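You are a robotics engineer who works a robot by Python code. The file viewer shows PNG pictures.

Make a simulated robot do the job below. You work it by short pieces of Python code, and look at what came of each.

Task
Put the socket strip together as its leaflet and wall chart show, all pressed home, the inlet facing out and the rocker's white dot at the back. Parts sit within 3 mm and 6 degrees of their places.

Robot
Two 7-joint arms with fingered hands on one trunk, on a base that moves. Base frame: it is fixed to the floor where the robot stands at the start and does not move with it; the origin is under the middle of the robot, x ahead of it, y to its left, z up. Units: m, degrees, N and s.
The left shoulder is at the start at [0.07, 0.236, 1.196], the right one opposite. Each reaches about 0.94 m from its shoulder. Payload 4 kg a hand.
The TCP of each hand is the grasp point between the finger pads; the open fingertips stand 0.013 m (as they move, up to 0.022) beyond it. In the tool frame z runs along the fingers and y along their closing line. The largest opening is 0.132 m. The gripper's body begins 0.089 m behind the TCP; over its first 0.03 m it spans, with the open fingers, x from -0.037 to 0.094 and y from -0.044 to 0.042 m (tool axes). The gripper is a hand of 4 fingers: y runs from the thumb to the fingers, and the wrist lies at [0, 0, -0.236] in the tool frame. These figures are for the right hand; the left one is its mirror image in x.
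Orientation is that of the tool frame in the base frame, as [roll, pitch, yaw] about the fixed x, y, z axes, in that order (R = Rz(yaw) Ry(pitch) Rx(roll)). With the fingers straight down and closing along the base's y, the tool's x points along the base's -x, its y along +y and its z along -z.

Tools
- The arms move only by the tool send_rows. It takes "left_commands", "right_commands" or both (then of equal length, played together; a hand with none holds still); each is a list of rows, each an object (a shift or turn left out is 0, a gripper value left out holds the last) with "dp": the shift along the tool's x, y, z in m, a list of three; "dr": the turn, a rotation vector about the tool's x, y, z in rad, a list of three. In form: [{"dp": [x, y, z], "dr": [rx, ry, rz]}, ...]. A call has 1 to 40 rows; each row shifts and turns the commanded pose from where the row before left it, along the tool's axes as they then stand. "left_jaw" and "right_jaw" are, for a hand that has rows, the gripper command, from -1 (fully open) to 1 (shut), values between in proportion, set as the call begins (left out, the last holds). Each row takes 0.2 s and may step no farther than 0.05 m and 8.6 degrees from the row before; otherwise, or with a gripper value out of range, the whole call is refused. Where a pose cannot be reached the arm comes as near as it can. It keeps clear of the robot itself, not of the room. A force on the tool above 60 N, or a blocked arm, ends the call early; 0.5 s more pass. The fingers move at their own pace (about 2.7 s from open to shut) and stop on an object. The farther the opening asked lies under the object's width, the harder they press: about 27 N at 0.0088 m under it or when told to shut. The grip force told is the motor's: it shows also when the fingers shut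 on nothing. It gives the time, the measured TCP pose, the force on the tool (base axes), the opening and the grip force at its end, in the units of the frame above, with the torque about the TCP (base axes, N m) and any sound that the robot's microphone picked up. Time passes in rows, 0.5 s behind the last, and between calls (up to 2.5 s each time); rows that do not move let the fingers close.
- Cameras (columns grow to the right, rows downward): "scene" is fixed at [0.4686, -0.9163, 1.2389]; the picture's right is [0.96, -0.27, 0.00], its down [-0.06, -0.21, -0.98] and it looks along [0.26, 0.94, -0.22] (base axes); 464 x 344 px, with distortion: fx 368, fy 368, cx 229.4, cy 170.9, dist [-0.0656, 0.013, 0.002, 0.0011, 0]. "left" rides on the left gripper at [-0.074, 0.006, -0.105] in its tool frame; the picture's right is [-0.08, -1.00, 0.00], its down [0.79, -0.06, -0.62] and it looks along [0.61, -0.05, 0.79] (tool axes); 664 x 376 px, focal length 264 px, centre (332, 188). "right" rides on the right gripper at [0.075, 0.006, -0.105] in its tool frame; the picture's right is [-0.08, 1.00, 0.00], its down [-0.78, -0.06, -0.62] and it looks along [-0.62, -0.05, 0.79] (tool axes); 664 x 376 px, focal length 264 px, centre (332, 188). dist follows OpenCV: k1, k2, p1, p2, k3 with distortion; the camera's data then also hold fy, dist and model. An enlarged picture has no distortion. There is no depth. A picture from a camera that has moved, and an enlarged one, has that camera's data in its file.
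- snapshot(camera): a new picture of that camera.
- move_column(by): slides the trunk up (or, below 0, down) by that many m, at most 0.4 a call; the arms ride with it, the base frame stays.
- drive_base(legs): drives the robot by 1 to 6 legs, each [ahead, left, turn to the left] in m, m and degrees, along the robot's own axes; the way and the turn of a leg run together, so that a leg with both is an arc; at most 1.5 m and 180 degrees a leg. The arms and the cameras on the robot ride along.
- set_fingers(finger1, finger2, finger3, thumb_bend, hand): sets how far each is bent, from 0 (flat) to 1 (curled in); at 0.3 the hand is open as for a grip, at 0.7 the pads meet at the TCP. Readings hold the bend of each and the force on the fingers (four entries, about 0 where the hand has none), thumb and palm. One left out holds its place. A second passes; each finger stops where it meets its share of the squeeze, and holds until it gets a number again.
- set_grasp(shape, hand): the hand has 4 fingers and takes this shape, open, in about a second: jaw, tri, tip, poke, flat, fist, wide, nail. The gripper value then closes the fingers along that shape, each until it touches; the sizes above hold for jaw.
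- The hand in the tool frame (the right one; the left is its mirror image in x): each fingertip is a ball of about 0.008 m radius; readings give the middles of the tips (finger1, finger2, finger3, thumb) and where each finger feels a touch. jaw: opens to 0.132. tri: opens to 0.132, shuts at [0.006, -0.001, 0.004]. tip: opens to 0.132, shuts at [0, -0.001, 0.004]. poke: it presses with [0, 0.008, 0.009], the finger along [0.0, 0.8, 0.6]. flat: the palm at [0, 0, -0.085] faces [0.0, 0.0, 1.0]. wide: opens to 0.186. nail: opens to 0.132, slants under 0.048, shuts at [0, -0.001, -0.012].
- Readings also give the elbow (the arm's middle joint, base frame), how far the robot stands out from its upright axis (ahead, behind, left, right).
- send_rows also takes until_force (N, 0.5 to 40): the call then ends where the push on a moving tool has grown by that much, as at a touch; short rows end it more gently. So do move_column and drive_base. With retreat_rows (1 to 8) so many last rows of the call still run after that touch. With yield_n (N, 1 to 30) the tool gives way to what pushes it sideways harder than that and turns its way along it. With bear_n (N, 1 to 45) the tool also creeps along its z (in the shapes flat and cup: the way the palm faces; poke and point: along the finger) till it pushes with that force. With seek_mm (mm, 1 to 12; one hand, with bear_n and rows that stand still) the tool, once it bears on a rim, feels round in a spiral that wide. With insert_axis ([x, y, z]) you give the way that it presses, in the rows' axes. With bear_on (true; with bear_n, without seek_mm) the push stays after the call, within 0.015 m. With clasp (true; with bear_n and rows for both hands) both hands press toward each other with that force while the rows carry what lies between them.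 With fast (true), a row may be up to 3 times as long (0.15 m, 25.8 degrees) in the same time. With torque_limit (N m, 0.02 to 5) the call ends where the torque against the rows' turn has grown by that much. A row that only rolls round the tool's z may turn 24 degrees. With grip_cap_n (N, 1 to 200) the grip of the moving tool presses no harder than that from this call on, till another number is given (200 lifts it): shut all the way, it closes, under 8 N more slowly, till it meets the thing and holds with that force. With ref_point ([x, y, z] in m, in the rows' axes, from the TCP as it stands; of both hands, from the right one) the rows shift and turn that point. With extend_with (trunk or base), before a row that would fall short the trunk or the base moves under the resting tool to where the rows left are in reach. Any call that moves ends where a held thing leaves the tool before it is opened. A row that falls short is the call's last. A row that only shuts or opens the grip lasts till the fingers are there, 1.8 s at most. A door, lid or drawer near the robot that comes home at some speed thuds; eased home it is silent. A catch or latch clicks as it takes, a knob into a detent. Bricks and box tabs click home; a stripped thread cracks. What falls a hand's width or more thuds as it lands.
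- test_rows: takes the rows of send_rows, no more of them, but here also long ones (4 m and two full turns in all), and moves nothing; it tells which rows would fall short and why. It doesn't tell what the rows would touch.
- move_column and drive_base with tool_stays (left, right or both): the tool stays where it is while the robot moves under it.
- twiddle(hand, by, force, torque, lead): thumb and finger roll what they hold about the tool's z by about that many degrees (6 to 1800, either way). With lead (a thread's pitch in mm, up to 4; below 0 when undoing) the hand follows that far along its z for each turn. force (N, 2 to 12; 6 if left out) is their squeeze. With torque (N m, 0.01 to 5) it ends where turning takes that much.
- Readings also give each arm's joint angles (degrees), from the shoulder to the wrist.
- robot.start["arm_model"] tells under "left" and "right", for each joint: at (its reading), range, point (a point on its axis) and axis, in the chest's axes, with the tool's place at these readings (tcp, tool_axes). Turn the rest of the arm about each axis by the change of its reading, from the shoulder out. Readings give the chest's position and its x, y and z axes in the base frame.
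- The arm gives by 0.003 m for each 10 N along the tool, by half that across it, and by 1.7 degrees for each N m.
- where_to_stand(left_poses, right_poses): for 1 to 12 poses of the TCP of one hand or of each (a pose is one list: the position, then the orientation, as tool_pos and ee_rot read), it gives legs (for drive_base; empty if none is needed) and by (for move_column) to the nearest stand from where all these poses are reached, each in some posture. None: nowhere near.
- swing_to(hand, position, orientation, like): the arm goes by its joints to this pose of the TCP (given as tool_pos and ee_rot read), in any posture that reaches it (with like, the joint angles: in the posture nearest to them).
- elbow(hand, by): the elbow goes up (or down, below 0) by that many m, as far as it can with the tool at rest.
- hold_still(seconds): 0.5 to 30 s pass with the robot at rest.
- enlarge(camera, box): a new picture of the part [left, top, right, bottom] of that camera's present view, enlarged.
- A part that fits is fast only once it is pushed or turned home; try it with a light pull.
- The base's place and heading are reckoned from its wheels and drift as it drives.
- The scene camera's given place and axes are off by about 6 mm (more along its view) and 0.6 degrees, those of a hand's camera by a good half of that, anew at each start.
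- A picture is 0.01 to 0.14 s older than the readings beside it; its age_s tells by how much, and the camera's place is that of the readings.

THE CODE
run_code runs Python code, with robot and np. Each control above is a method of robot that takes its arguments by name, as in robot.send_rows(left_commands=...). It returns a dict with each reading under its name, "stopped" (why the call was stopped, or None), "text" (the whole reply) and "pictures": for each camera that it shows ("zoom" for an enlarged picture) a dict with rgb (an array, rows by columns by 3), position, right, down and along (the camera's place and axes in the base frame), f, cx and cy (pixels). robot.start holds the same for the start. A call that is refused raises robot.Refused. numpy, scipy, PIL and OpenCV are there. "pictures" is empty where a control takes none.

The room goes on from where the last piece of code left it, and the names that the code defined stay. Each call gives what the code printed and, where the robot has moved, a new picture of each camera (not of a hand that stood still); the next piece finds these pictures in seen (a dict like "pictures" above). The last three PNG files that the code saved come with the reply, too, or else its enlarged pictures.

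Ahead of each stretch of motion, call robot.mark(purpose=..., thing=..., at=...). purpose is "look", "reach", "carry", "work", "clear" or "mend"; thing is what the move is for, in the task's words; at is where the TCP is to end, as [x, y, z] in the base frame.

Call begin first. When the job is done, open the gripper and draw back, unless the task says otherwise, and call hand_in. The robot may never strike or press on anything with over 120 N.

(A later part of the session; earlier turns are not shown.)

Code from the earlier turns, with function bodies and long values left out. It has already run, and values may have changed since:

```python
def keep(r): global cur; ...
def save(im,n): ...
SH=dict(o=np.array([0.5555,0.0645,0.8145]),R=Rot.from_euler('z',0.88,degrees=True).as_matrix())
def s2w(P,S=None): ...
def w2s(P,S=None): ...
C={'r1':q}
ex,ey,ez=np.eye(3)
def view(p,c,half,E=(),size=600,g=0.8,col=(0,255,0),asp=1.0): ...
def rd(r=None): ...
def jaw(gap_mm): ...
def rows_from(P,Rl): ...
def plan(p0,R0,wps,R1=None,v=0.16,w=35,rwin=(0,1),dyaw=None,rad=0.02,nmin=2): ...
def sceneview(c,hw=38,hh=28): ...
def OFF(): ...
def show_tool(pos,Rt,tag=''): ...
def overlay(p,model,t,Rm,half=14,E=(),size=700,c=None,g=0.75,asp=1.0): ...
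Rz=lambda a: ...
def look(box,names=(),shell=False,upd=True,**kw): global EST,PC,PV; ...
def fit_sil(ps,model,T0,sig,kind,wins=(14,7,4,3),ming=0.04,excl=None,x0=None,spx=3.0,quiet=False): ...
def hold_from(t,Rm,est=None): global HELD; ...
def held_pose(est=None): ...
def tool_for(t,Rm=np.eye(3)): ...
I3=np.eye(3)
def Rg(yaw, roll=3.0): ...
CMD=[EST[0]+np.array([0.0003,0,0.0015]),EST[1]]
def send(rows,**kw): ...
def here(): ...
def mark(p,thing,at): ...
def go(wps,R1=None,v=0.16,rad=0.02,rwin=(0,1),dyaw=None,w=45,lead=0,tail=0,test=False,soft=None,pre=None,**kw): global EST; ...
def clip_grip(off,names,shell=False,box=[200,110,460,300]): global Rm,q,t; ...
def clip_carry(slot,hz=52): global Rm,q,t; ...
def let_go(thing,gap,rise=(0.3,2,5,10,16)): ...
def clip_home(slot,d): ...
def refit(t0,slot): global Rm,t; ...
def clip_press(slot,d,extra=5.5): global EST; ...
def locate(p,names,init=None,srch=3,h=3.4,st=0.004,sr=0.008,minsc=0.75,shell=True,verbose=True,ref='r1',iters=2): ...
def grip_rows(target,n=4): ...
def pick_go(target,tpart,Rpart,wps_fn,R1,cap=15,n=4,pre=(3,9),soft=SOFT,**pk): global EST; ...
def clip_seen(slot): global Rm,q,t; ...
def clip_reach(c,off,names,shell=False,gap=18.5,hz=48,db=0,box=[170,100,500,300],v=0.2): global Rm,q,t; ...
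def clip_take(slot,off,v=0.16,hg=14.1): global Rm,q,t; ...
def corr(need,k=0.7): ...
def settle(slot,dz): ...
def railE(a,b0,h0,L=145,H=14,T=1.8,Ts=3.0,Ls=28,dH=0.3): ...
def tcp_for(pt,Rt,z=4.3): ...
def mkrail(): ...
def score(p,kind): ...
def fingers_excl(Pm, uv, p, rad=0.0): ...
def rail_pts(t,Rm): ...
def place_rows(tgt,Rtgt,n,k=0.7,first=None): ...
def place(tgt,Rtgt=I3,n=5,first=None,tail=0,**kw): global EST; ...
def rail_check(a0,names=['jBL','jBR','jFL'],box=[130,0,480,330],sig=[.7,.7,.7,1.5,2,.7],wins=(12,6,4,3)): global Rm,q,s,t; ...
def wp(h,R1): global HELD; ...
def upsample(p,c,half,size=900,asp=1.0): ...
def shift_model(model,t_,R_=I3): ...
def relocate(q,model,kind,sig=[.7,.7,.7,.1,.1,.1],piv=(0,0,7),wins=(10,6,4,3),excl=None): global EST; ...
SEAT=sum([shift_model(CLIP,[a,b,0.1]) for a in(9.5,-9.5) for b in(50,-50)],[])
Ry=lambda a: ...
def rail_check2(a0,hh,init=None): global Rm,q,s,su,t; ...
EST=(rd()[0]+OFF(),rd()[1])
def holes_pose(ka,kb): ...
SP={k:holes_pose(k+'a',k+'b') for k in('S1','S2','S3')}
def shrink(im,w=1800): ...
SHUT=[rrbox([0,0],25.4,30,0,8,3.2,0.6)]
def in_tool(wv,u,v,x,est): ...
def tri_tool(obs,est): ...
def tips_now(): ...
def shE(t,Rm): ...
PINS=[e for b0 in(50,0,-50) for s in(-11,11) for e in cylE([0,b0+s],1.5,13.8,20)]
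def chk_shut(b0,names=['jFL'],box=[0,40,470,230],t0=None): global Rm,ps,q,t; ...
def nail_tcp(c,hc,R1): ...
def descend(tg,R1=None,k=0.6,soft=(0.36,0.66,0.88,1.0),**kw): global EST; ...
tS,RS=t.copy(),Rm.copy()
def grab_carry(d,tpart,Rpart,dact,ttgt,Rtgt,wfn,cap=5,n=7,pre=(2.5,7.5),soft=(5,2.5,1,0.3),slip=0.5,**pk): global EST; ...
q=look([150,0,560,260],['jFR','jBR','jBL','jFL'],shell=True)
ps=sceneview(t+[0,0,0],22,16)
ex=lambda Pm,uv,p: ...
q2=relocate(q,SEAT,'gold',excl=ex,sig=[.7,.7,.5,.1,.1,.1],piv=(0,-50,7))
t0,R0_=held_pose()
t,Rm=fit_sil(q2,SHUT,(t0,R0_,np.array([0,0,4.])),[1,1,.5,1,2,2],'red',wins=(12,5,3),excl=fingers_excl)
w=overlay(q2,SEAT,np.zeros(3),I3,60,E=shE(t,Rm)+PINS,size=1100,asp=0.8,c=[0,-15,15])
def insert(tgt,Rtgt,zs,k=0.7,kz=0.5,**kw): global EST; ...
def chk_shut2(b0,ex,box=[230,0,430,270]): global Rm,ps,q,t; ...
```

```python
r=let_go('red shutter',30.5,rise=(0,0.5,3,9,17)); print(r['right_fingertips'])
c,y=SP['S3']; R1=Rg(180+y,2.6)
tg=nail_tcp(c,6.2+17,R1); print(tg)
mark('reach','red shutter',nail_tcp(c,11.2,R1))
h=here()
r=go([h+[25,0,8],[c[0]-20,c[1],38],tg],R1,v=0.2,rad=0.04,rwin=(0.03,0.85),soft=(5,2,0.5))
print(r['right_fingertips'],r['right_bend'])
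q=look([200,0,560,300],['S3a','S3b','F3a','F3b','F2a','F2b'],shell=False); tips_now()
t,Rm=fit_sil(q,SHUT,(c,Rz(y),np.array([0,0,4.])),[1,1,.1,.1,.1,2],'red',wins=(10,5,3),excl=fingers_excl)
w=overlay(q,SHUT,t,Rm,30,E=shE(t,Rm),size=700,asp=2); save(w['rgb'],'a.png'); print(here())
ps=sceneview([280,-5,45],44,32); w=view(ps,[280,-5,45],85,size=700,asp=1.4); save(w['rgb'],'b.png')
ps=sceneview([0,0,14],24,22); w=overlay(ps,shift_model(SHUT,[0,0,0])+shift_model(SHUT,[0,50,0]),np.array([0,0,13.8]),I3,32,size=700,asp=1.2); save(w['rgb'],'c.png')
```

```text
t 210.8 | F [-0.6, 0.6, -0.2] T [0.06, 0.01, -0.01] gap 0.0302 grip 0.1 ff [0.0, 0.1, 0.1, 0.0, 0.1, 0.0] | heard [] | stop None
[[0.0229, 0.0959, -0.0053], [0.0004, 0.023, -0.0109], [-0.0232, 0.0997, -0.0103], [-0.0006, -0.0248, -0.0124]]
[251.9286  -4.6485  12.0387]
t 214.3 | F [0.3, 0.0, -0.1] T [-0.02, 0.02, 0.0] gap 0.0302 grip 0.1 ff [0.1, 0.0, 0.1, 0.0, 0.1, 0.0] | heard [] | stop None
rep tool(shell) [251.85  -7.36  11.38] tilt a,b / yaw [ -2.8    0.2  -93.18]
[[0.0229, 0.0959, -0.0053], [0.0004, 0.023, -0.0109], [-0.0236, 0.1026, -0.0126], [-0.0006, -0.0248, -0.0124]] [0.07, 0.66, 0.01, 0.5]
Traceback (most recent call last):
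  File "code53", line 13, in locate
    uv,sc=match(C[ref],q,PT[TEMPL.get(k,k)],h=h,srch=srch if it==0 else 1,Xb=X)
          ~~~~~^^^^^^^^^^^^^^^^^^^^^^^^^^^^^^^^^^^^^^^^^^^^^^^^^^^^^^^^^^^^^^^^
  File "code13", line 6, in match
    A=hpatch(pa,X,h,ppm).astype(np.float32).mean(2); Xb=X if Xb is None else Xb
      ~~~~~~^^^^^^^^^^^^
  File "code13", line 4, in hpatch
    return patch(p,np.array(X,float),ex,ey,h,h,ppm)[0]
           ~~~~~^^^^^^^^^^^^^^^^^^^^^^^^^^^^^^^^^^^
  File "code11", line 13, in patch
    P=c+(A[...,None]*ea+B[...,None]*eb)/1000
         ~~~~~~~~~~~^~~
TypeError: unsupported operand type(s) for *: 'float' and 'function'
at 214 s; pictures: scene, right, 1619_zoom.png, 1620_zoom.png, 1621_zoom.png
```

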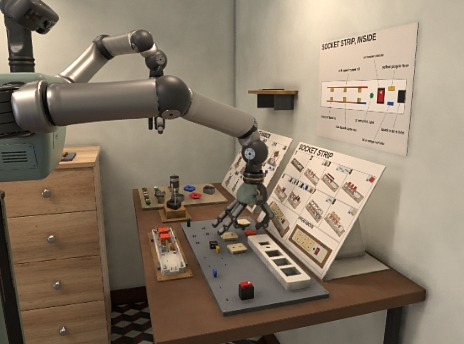

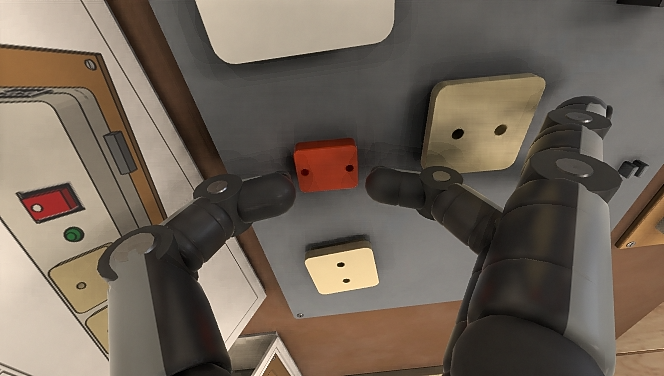

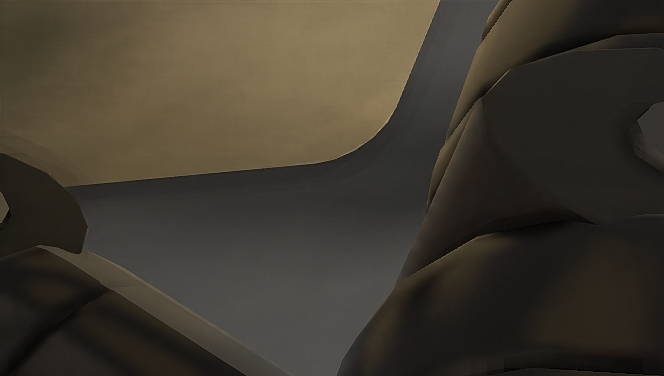

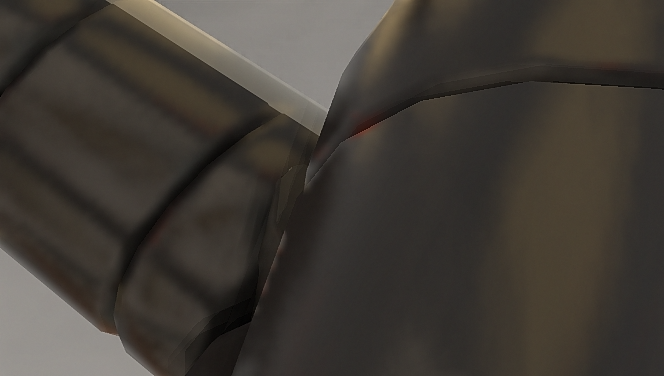

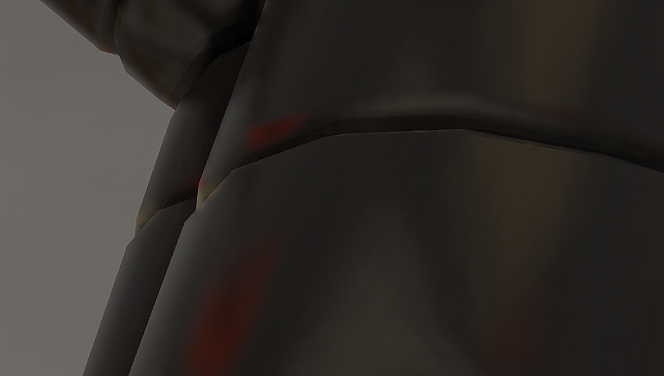

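```python
print(ey); exB=ex; ex=np.cross(ey,[0,0,1.]); print(ex)
q=look([200,0,560,300],['S3a','S3b','F3a','F3b','F2a','F2b'],shell=False); tips_now()
t,Rm=fit_sil(q,SHUT,(c,Rz(y),np.array([0,0,4.])),[1,1,.1,.1,.1,2],'red',wins=(10,5,3),excl=fingers_excl)
w=overlay(q,SHUT,t,Rm,30,E=shE(t,Rm),size=700,asp=2); save(w['rgb'],'a.png'); print(here())
ps=sceneview([280,-5,45],44,32); w=view(ps,[280,-5,45],85,size=700,asp=1.4); save(w['rgb'],'b.png')
ps=sceneview([0,0,14],24,22); w=overlay(ps,shift_model(SHUT,[0,0,0])+shift_model(SHUT,[0,50,0]),np.array([0,0,13.8]),I3,32,size=700,asp=1.2); save(w['rgb'],'c.png')
```

```text
[0. 1. 0.]
[1. 0. 0.]
loc ['S3a', 'S3b', 'F3a', 'F3b', 'F2a', 'F2b'] dx [0.24 0.84 0.42] [-0.02  0.02  0.17] res px [0.2 0.7 0.1 0.1 0.4 0.5]
r71 tool(shell) [251.32  -6.28  11.4 ] tilt a,b / yaw [ -2.79   0.11 -93.1 ]
   off [-3.84  0.6   1.94]
tips f1,f2,f3,th [154.7 -24.   21.3] [228.9  -5.5  23.4] [150.9  22.8  29. ] [276.7  -7.1  22.6]
 fit n 274 med res 0.47 x [ 0.08  0.23  0.01 -0.03  0.    0.36 -0.64] -> t [253.12  -4.48  -1.79] rot [ 0.    0.03 87.25]
[251.9286  -4.6485  12.0387]
at 214 s; pictures: a.png, b.png, c.png
```

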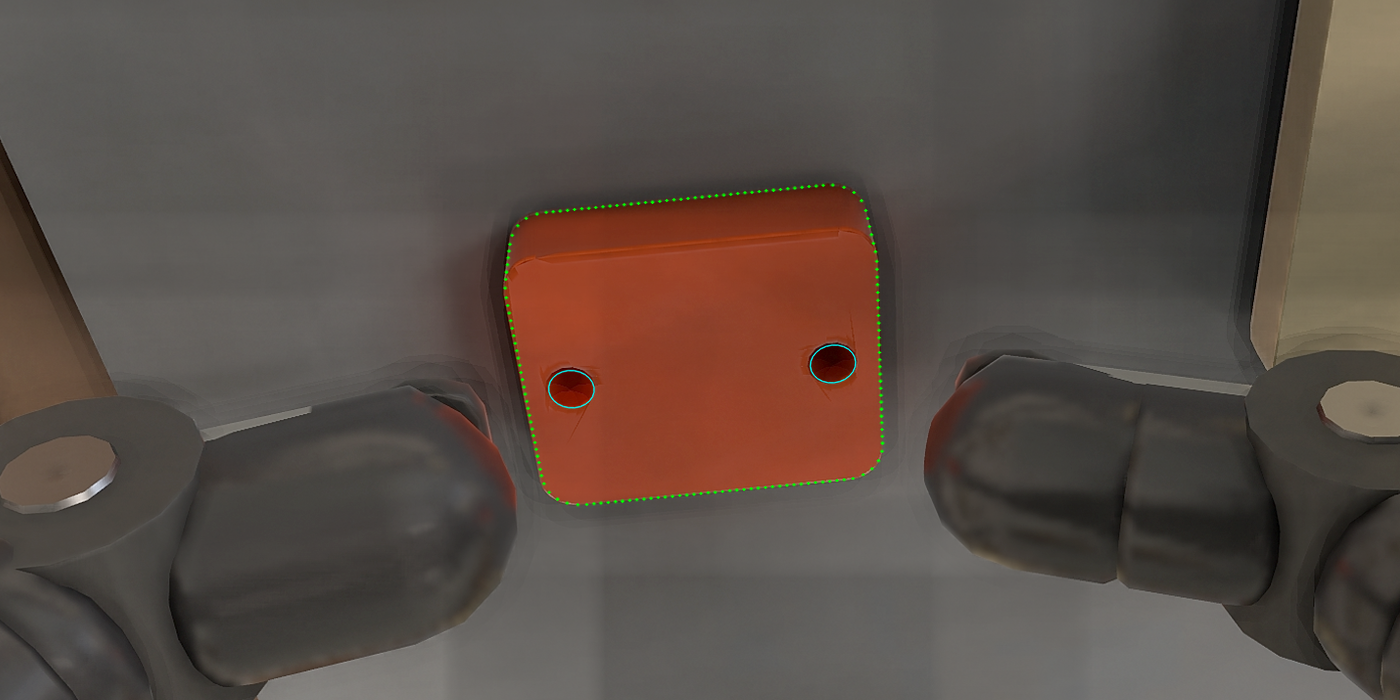

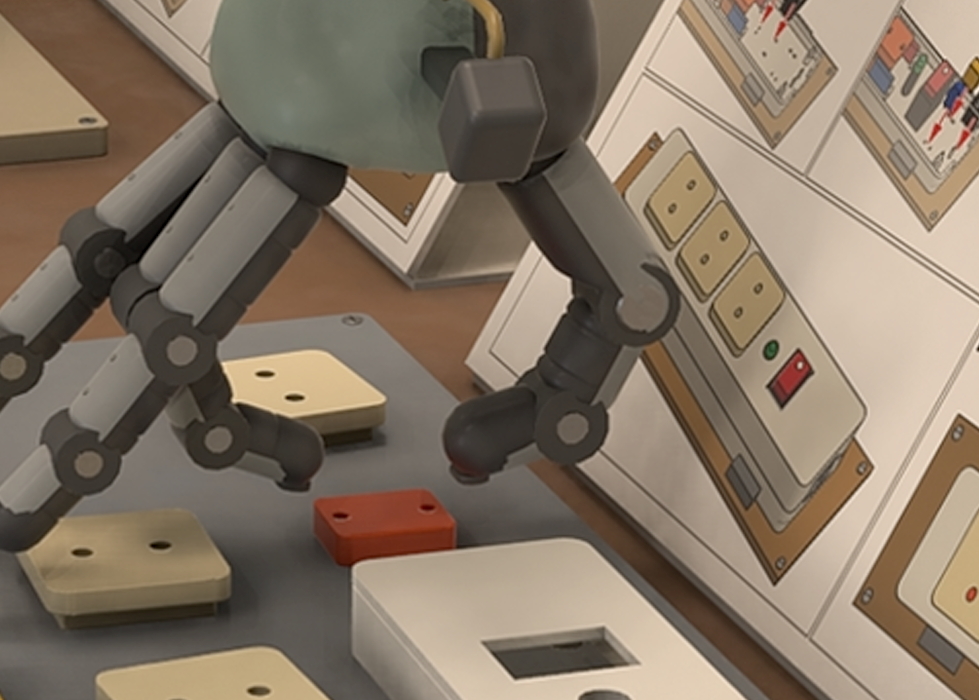

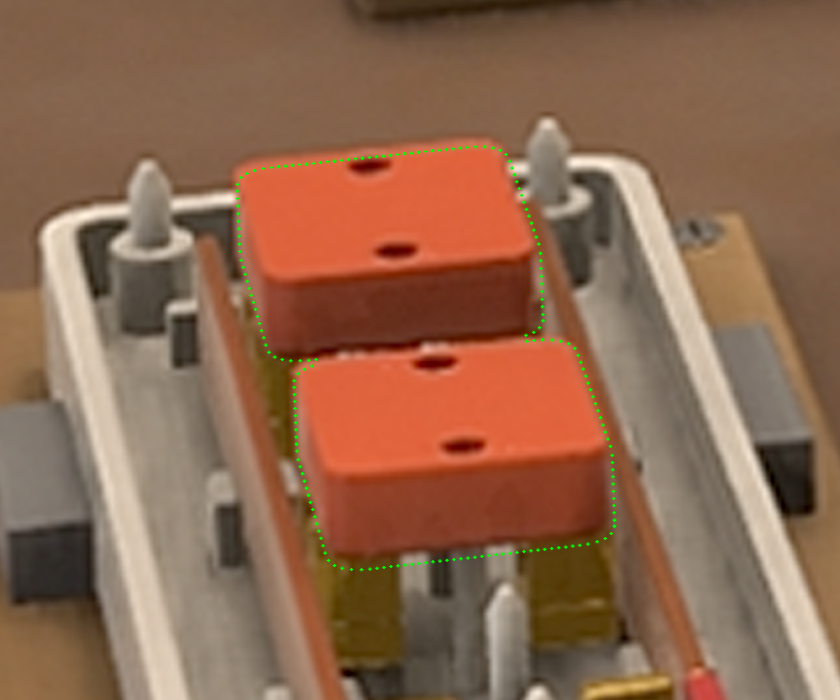

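```python
tS,RS=t.copy(),Rm.copy()
r=keep(robot.set_fingers(finger1=0.0,hand='right')); print(r['right_fingertips'],r['right_bend'],r['right_finger_gap'],r['right_shape'])
yh=(SH['R'].T@EST[1])[:,1]
tgP=np.array([tS[0],tS[1],1.8])+0.65*yh*[1,1,0]
if abs(r['right_fingertips'][1][2]+0.0109)<0.003:
    r=descend(tgP,Rg(267.2,3.2),right_jaw=jaw(26.8)); print(r['right_fingertips'],r['right_bend'])
    q=look([200,0,560,300],['S3a','S3b','F3a','F3b','F2a','F2b'],shell=False); tips_now()
    t,Rm=fit_sil(q,SHUT,(tS,RS,np.array([0,0,4.])),[1,1,.1,.1,.1,2],'red',wins=(10,5,3),excl=fingers_excl)
    w=overlay(q,SHUT,t,Rm,30,E=shE(t,Rm),size=700,asp=2); save(w['rgb'],'a.png'); hold_from(t,Rm)
    ps=sceneview([215,-5,20],40,22); w=view(ps,[215,-5,20],55,size=700,asp=2); save(w['rgb'],'b.png')
```

```text
[[0.0233, 0.1012, -0.0115], [0.0004, 0.023, -0.0109], [-0.0236, 0.1026, -0.0126], [-0.0006, -0.0248, -0.0124]] [0.03, 0.66, 0.01, 0.5] 0.113 fingers
t 216.9 | F [0.0, -0.6, 3.1] T [0.01, -0.02, 0.0] gap 0.0265 grip 0.0 ff [0.1, 0.1, 0.0, 0.0, 2.5, 0.0] | heard [] | stop None
rep tool(shell) [251.44  -5.64   1.46] tilt a,b / yaw [ -3.1    0.3  -93.08]
  want [252.47  -4.45   1.8 ] cmd [252.71  -3.79   2.12] [None, None, None, [-0.0005, -0.0155, -0.0037]]
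[[0.0227, 0.1029, -0.0121], [0.0004, 0.0209, -0.011], [-0.0229, 0.0992, -0.0089], [0.0003, -0.0218, -0.0132]] [0.01, 0.67, 0.04, 0.51]
loc ['S3a', 'S3b', 'F3a', 'F3b', 'F2a', 'F2b'] dx [-0.74  0.4  -0.26] [ 0.   -0.14  0.13] res px [0.8 2.4 0.2 0.7 0.4 1.9]
r72 tool(shell) [251.77  -5.24   2.23] tilt a,b / yaw [ -3.27   0.05 -92.94]
   off [-3.33 -0.08  2.29]
tips f1,f2,f3,th [148.7 -22.7  20.2] [231.5  -4.6  14.4] [154.5  22.7  16.8] [274.2  -6.7  14.2]
 fit n 193 med res 0.16 x [-0.26  0.04 -0.   -0.   -0.01 -0.15 -0.88] -> t [252.86  -4.44  -1.79] rot [-0.01  0.03 87.1 ]
held in tool [-0.85 -1.27  3.96] [-3.28  0.09  0.03]
at 217 s; pictures: scene, right, a.png, b.png
```

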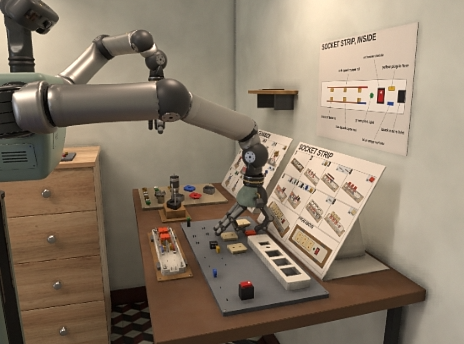

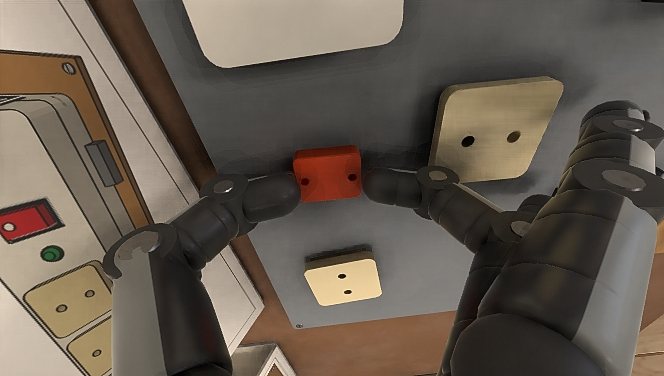

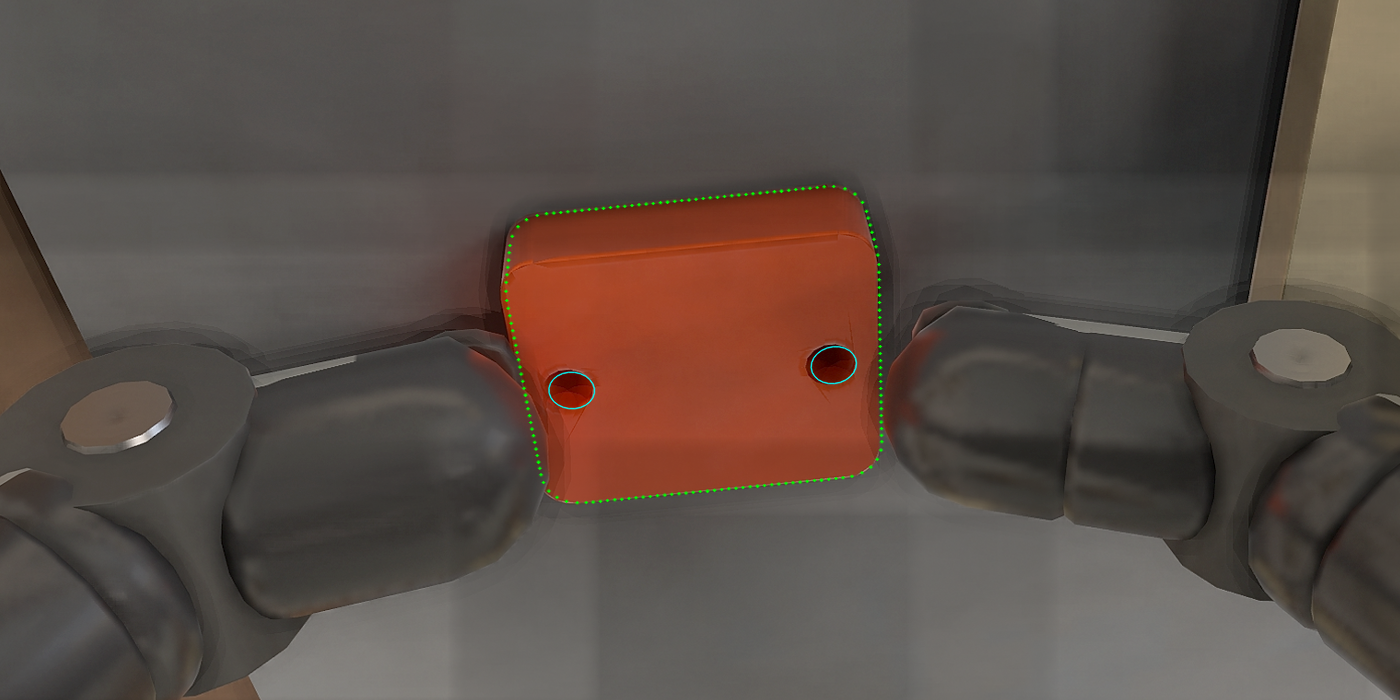

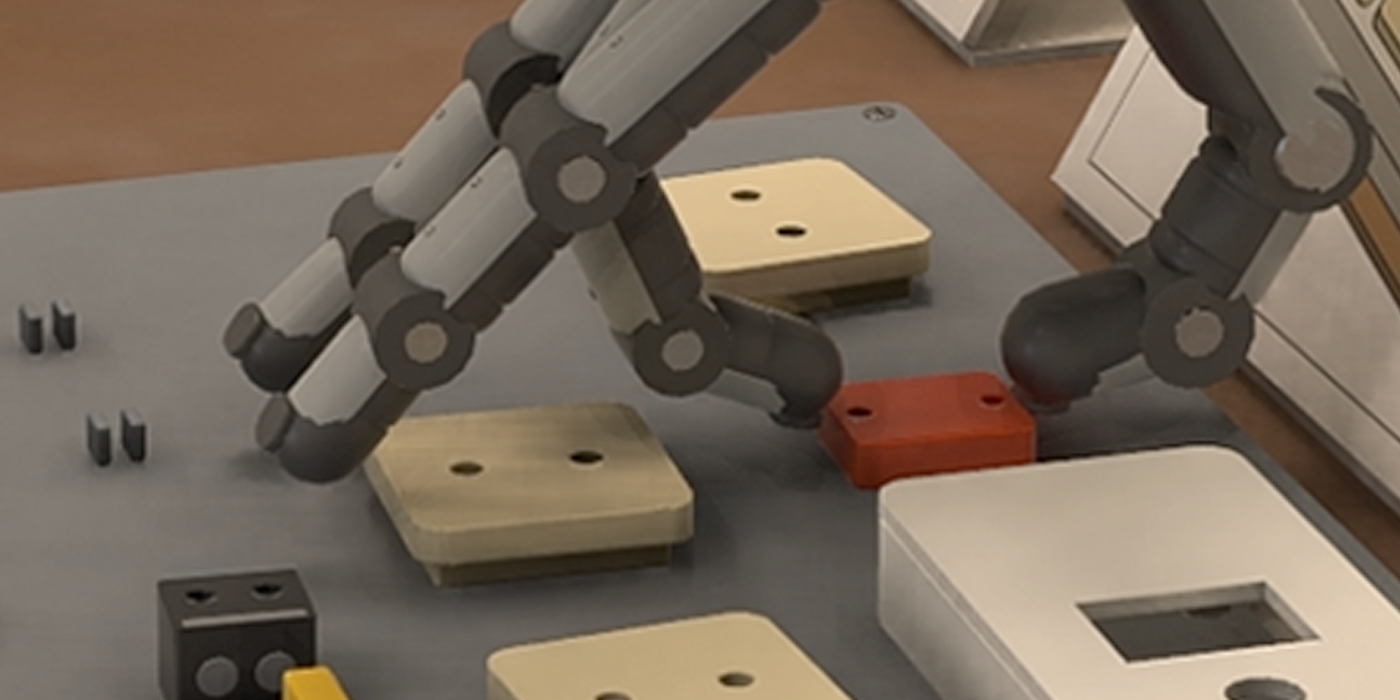

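```python
tS,RS=t.copy(),Rm.copy()
h=here(); P=[CMD[0]]+[s2w(h+np.array([0.4,0,z])) for z in(0.3,-0.6,-1.6)]
r=send(rows_from(P,[CMD[1]]*4),right_jaw=jaw(30.2)); print(r['right_fingertips'],r['right_bend'],r.get('right_touch'),here())
q=look([200,60,560,300],['F3a','F3b','F2a','F2b'],shell=False); tips_now()
t,Rm=fit_sil(q,SHUT,(tS,RS,np.array([0,0,4.])),[1,1,.1,.1,.1,2],'red',wins=(10,5,3),excl=fingers_excl)
w=overlay(q,SHUT,t,Rm,30,E=shE(t,Rm),size=700,asp=2); save(w['rgb'],'a.png'); hold_from(t,Rm)
ps=sceneview([253,-5,8],24,14); w=view(ps,[253,-5,8],30,size=600,asp=1.8); save(w['rgb'],'b.png')
```

```text
t 218.2 | F [-1.0, 0.3, -0.6] T [0.01, 0.02, 0.0] gap 0.031 grip 0.0 ff [0.1, 0.1, 0.1, 0.1, 0.1, 0.0] | heard [] | stop None
[[0.0227, 0.1029, -0.0121], [-0.0003, 0.023, -0.0111], [-0.0229, 0.0979, -0.0083], [0.0004, -0.0257, -0.012]] [0.01, 0.66, 0.05, 0.5] None [253.1109  -3.7926   0.5209]
loc ['F3b', 'F2a', 'F2b'] dx [-0.22  0.21 -0.75] [0.12 0.06 0.1 ] res px [0.1 0.1 0.1]
r73 tool(shell) [251.2   -4.94   0.38] tilt a,b / yaw [ -3.27   0.28 -93.13]
   off [-3.4  -0.36  2.9 ]
tips f1,f2,f3,th [148.1 -22.1  18.2] [228.9  -3.5  12.8] [155.3  23.2  14.4] [277.5  -6.8  10.9]
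 fit n 242 med res 0.25 x [ 0.41 -0.18  0.   -0.01 -0.02 -0.17 -1.03] -> t [253.27  -4.61  -1.79] rot [-0.03  0.04 86.93]
held in tool [-0.43 -2.17  2.05] [-3.29  0.33  0.05]
at 218 s; pictures: scene, right, a.png, b.png
```

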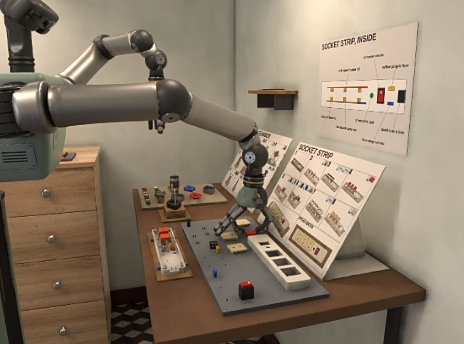

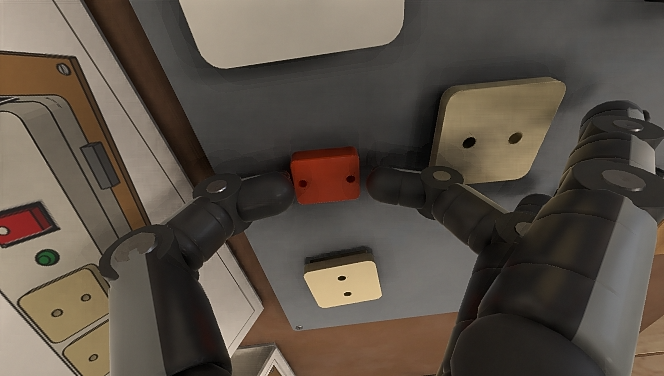

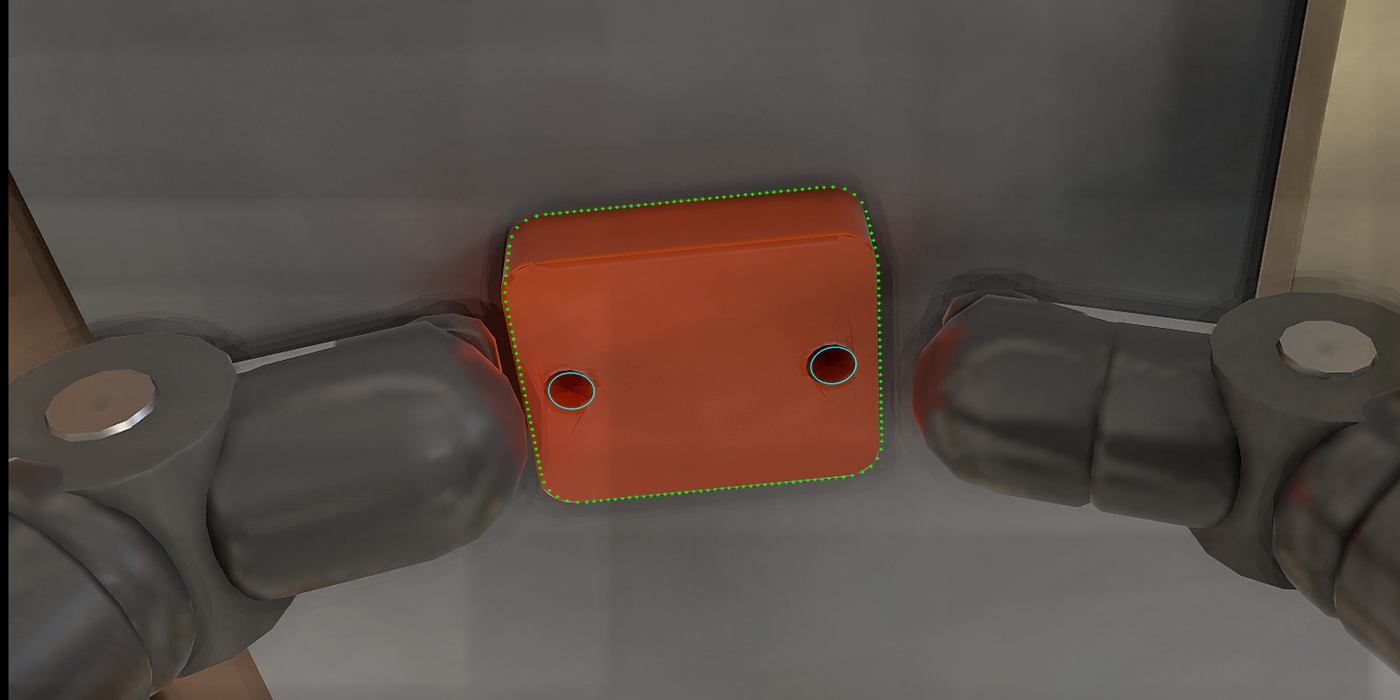

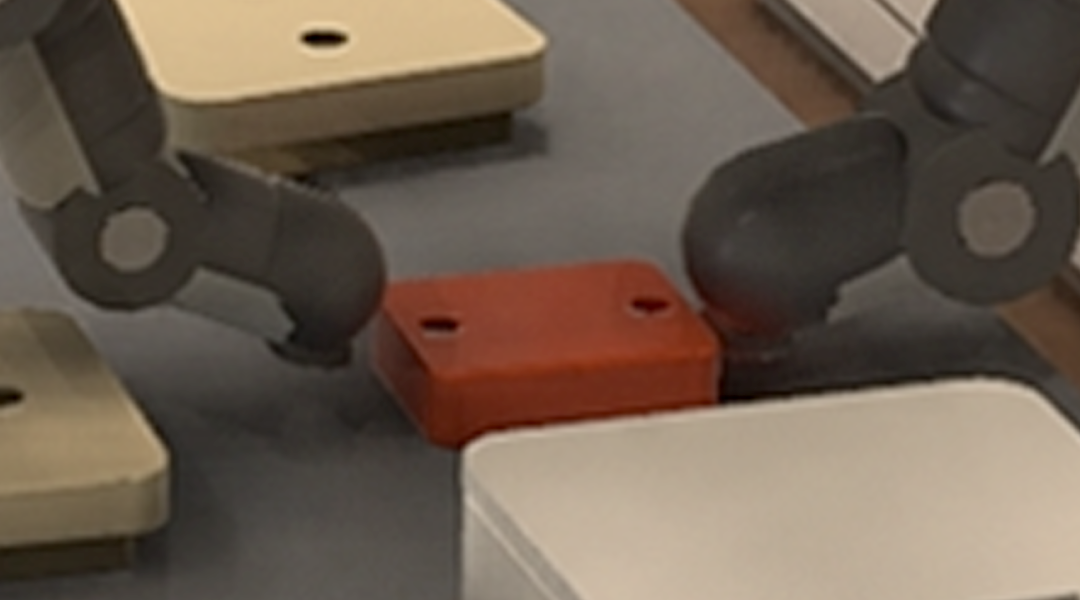

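```python
tS,RS=t.copy(),Rm.copy()
mark('carry','red shutter',[0,-50,16])
r=grab_carry([0.3,-0.2,-1.0],tS,RS,[1.3,0.3,-0.9],[0,-50,24.5],I3,lambda h,g:[h+[-8,0,42],g+[25,3,19]],cap=4,n=7,pre=(3,9),v=0.18,rad=0.03,rwin=(0.1,0.8),w=45)
q=look([0,20,470,260],['jFR','jBR'],shell=True); tips_now()
t0,R0_=held_pose(); t,Rm=fit_sil(q,SHUT,(t0,R0_,np.array([0,0,4.])),[1,1,.7,2,1,2],'red',wins=(20,12,5,3),excl=fingers_excl)
w=overlay(q,SHUT,t,Rm,36,E=shE(t,Rm)+PINS,size=800,asp=2); save(w['rgb'],'a.png')
ps=sceneview(t+[0,0,0],24,18); w=overlay(ps,SHUT,t,Rm,30,E=PINS,size=600,asp=1.4); save(w['rgb'],'b.png'); print(here())
```

```text
held in tool [-0.06 -0.86  1.72] [-3.29  0.33  0.05]
36 rows; goal [ -0.07 -49.24  26.27]
t 226.7 | F [-0.2, 0.5, -0.4] T [0.01, -0.02, -0.02] gap 0.0226 grip 3.7 ff [0.1, 3.2, 0.1, 0.0, 3.2, 0.0] | heard [] | stop None
rep tool(shell) [ -0.64 -49.04  26.29] tilt a,b / yaw [  -3.5     0.2  -179.98]
  touch [None, [0.0006, 0.0135, -0.0028], None, [0.0002, -0.0167, -0.004]] [0.1, 0.69, 0.1, 0.51] [[0.0233, 0.0938, -0.0045], [-0.0005, 0.0185, -0.0096], [-0.0237, 0.0934, -0.005], [0.0006, -0.0222, -0.013]]
loc ['pB', 'pF', 'rB', 'rF', 'f1', 'f2', 'v1', 'v2', 'jFR'] dx [-0.39 -0.53 -0.26] [-0.07  0.    0.02] res px [0.1 0.1 0.2 0.3 0.2 0.2 0.1 0.1 0.1]
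r74 tool(shell) [ -1.39 -49.93  26.05] tilt a,b / yaw [  -3.53   -0.02 -179.96]
   off [-4.42 -0.68  1.85]
tips f1,f2,f3,th [-24.8  43.4  36.3] [ -0.9 -32.1  36.8] [22.2 43.  36.8] [ -2.  -72.9  37.7]
 fit n 200 med res 0.18 x [ 0.19 -0.3   0.04 -0.78  0.52 -0.15 -0.98] -> t [ -1.18 -51.04  24.32] rot [-0.54  0.86 -0.05]
[ -0.0683 -49.2365  26.2679]
at 227 s; pictures: scene, right, a.png, b.png
```

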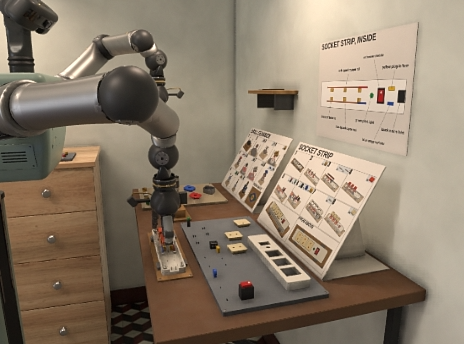

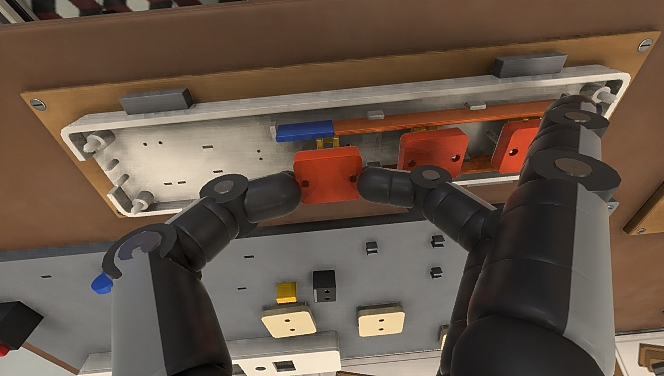

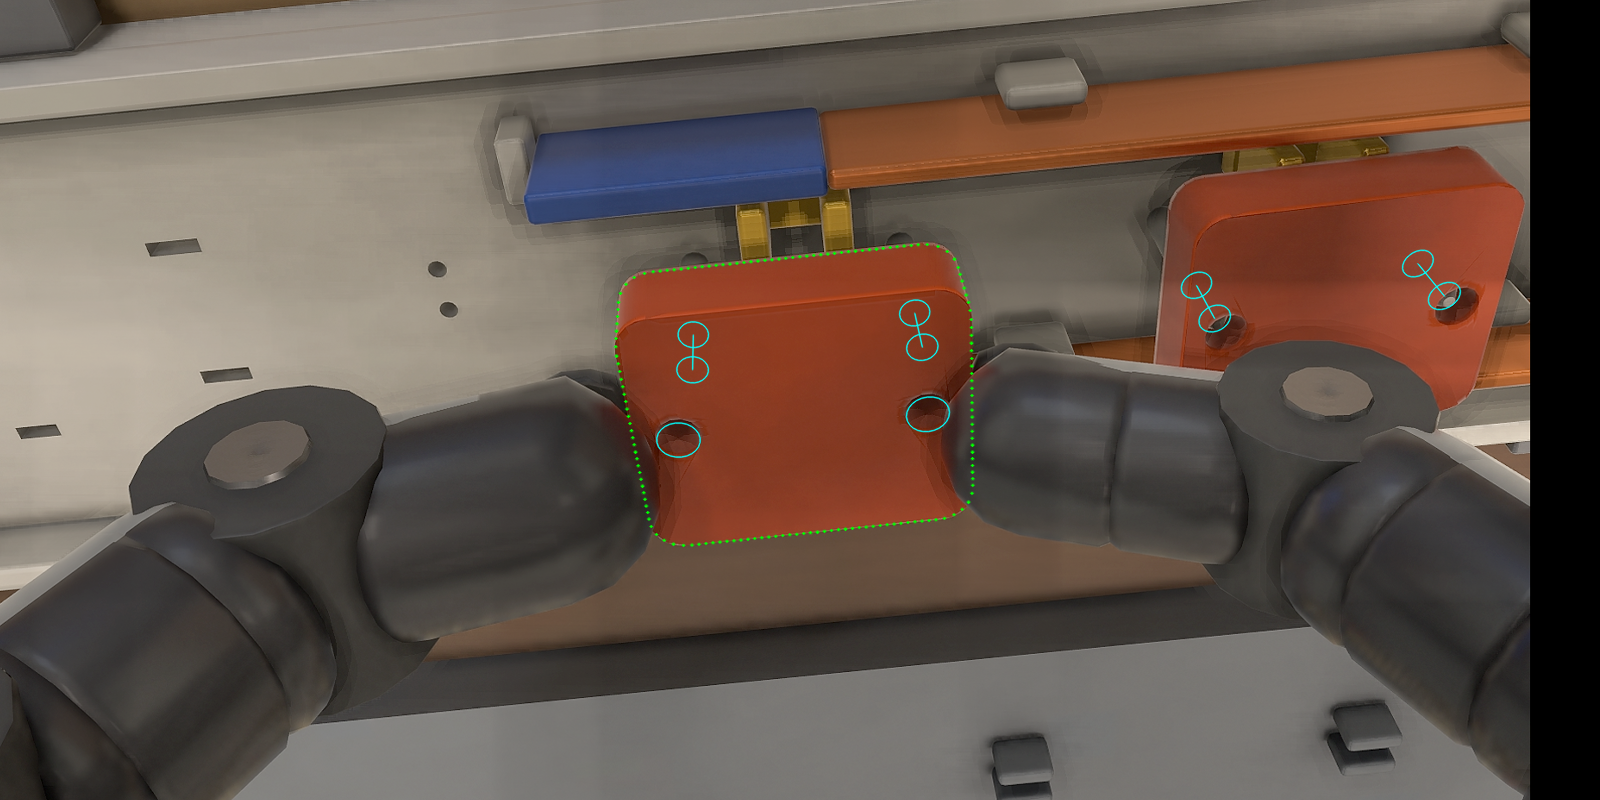

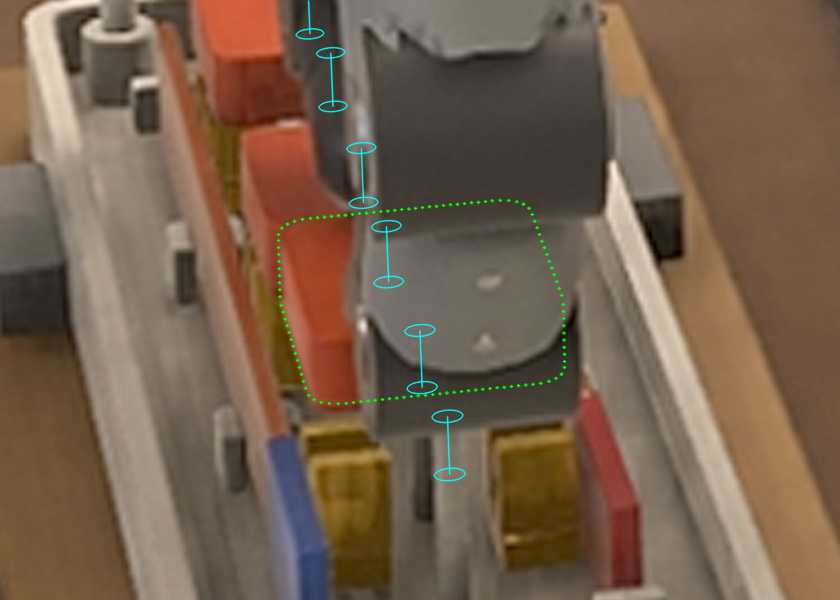

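```python
hold_from(t+[0.2,0,-0.3],Rm)
r=insert([0,-50],I3,[23.3,22.2,20.8,19.2,17.2,15.2,13.4,11.8,10.6],until_force=12)
q=look([90,90,470,230],[],shell=True); tips_now()
t0,R0_=held_pose(); t,Rm=fit_sil(q,SHUT,(t0,R0_,np.array([0,0,4.])),[.7,.7,1.,2,2,2],'red',wins=(12,5,3),excl=fingers_excl)
w=overlay(q,SHUT,t,Rm,30,E=shE(t,Rm),size=700,asp=2); save(w['rgb'],'a.png')
```

```text
held in tool [-0.41 -1.24  1.96] [-4.07  0.84 -0.14]
  shift [ 0.02  0.54 -0.1 ] from part h 24.02
t 228.8 | F [0.0, 0.5, 6.9] T [-0.02, 0.01, -0.01] gap 0.0246 grip 3.3 ff [0.0, 6.8, 0.1, 0.0, 6.6, 0.1] | heard [] | stop None
rep tool(shell) [ -0.06 -49.18  15.36] tilt a,b / yaw [  -4.1     1.2  -179.98]
  part [  0.39 -50.27  13.32] [None, [0.0001, 0.0141, -0.0046], None, [0.0005, -0.0167, -0.0063]]
loc ['pB', 'pF', 'rF', 'f1', 'f2', 'v1', 'v2'] dx [-0.09 -0.27 -0.32] [-0.09 -0.05  0.01] res px [0.1 0.1 0.3 0.  0.2 0.1 0.1]
r75 tool(shell) [ -0.8  -49.19  14.96] tilt a,b / yaw [  -4.11    1.06 -179.96]
   off [-4.27 -0.32  2.03]
tips f1,f2,f3,th [-24.4  44.   25.7] [ -1.2 -30.7  27.2] [22.6 43.6 27.1] [ -1.6 -72.3  26.3]
 fit n 201 med res 0.18 x [ 0.28 -0.25  0.92  1.46  0.46 -0.19  0.41] -> t [ -0.11 -50.43  13.85] rot [ 1.5   0.25 -0.22]
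at 229 s; pictures: scene, right, a.png
```

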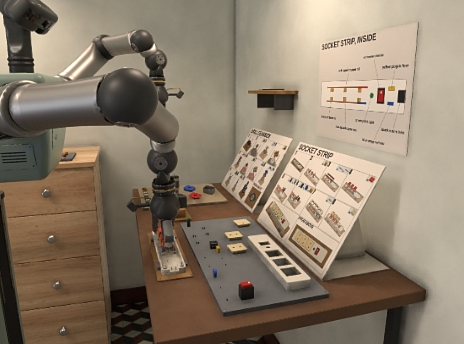

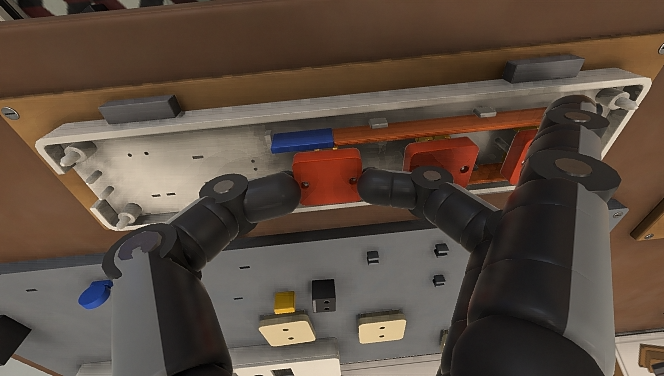

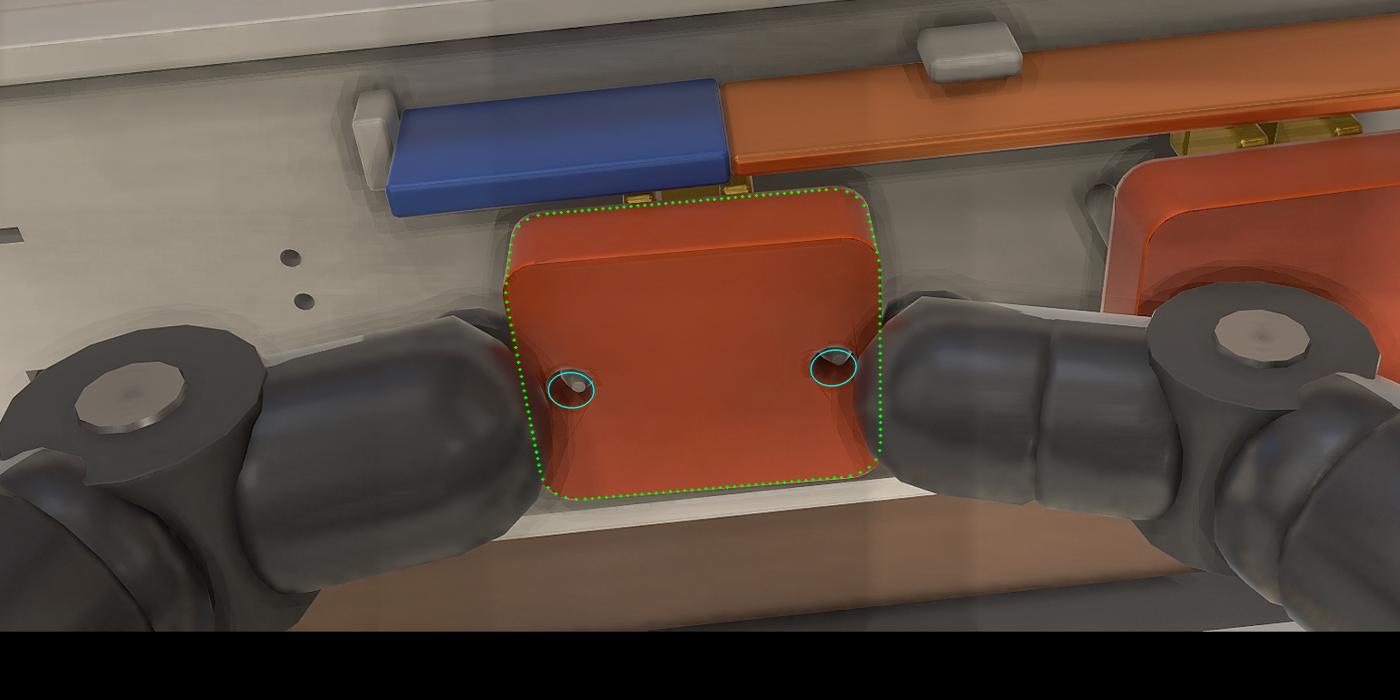

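```python
t_,R_=fit_sil([C['r74']],SHUT,(np.array([0,0,13.8]),I3,np.array([0,0,4.])),[.5,.5,1.,3,3,2],'red',wins=(12,5,3),excl=lambda Pm,uv,p:Pm[:,0]>3)
r=let_go('red shutter',31,rise=(2.5,4,7,14,24,34)); print(r['right_fingertips'],here())
ims=[view(C[k],[129,-320,15],32,size=600,asp=1.0)['rgb'] for k in('r27','r31','r1')]
save(np.hstack(ims),'a.png')
ps=sceneview([129,-320,15],22,22); psR=ps; w=view(ps,[129,-320,15],32,size=800,asp=1.0)
ps2=sceneview([0,-25,14],26,26); w2=overlay(ps2,shift_model(SHUT,[0,0,0])+shift_model(SHUT,[0,50,0])+shift_model(SHUT,[0,-50,0]),np.array([0,0,13.8]),I3,42,size=800,asp=1.0)
save(np.hstack([w['rgb'],w2['rgb']]),'b.png')
```

```text
fit n 171 med res 0.20 x [ 0.04  0.25  0.89 -1.1   0.9   0.4   0.47] -> t [-0.02  0.17 14.69] rot [-1.1   0.9   0.39]
t 230.6 | F [0.1, -1.0, -0.7] T [-0.02, 0.02, -0.02] gap 0.0318 grip 0.1 ff [0.1, 0.0, 0.0, 0.0, 0.0, 0.0] | heard [] | stop None
[[0.0225, 0.0986, -0.0094], [0.0003, 0.0236, -0.0115], [-0.0234, 0.1023, -0.0112], [-0.0007, -0.025, -0.0125]] [ -0.0438 -48.6977  46.7449]
at 231 s; pictures: scene, right, a.png, b.png
```

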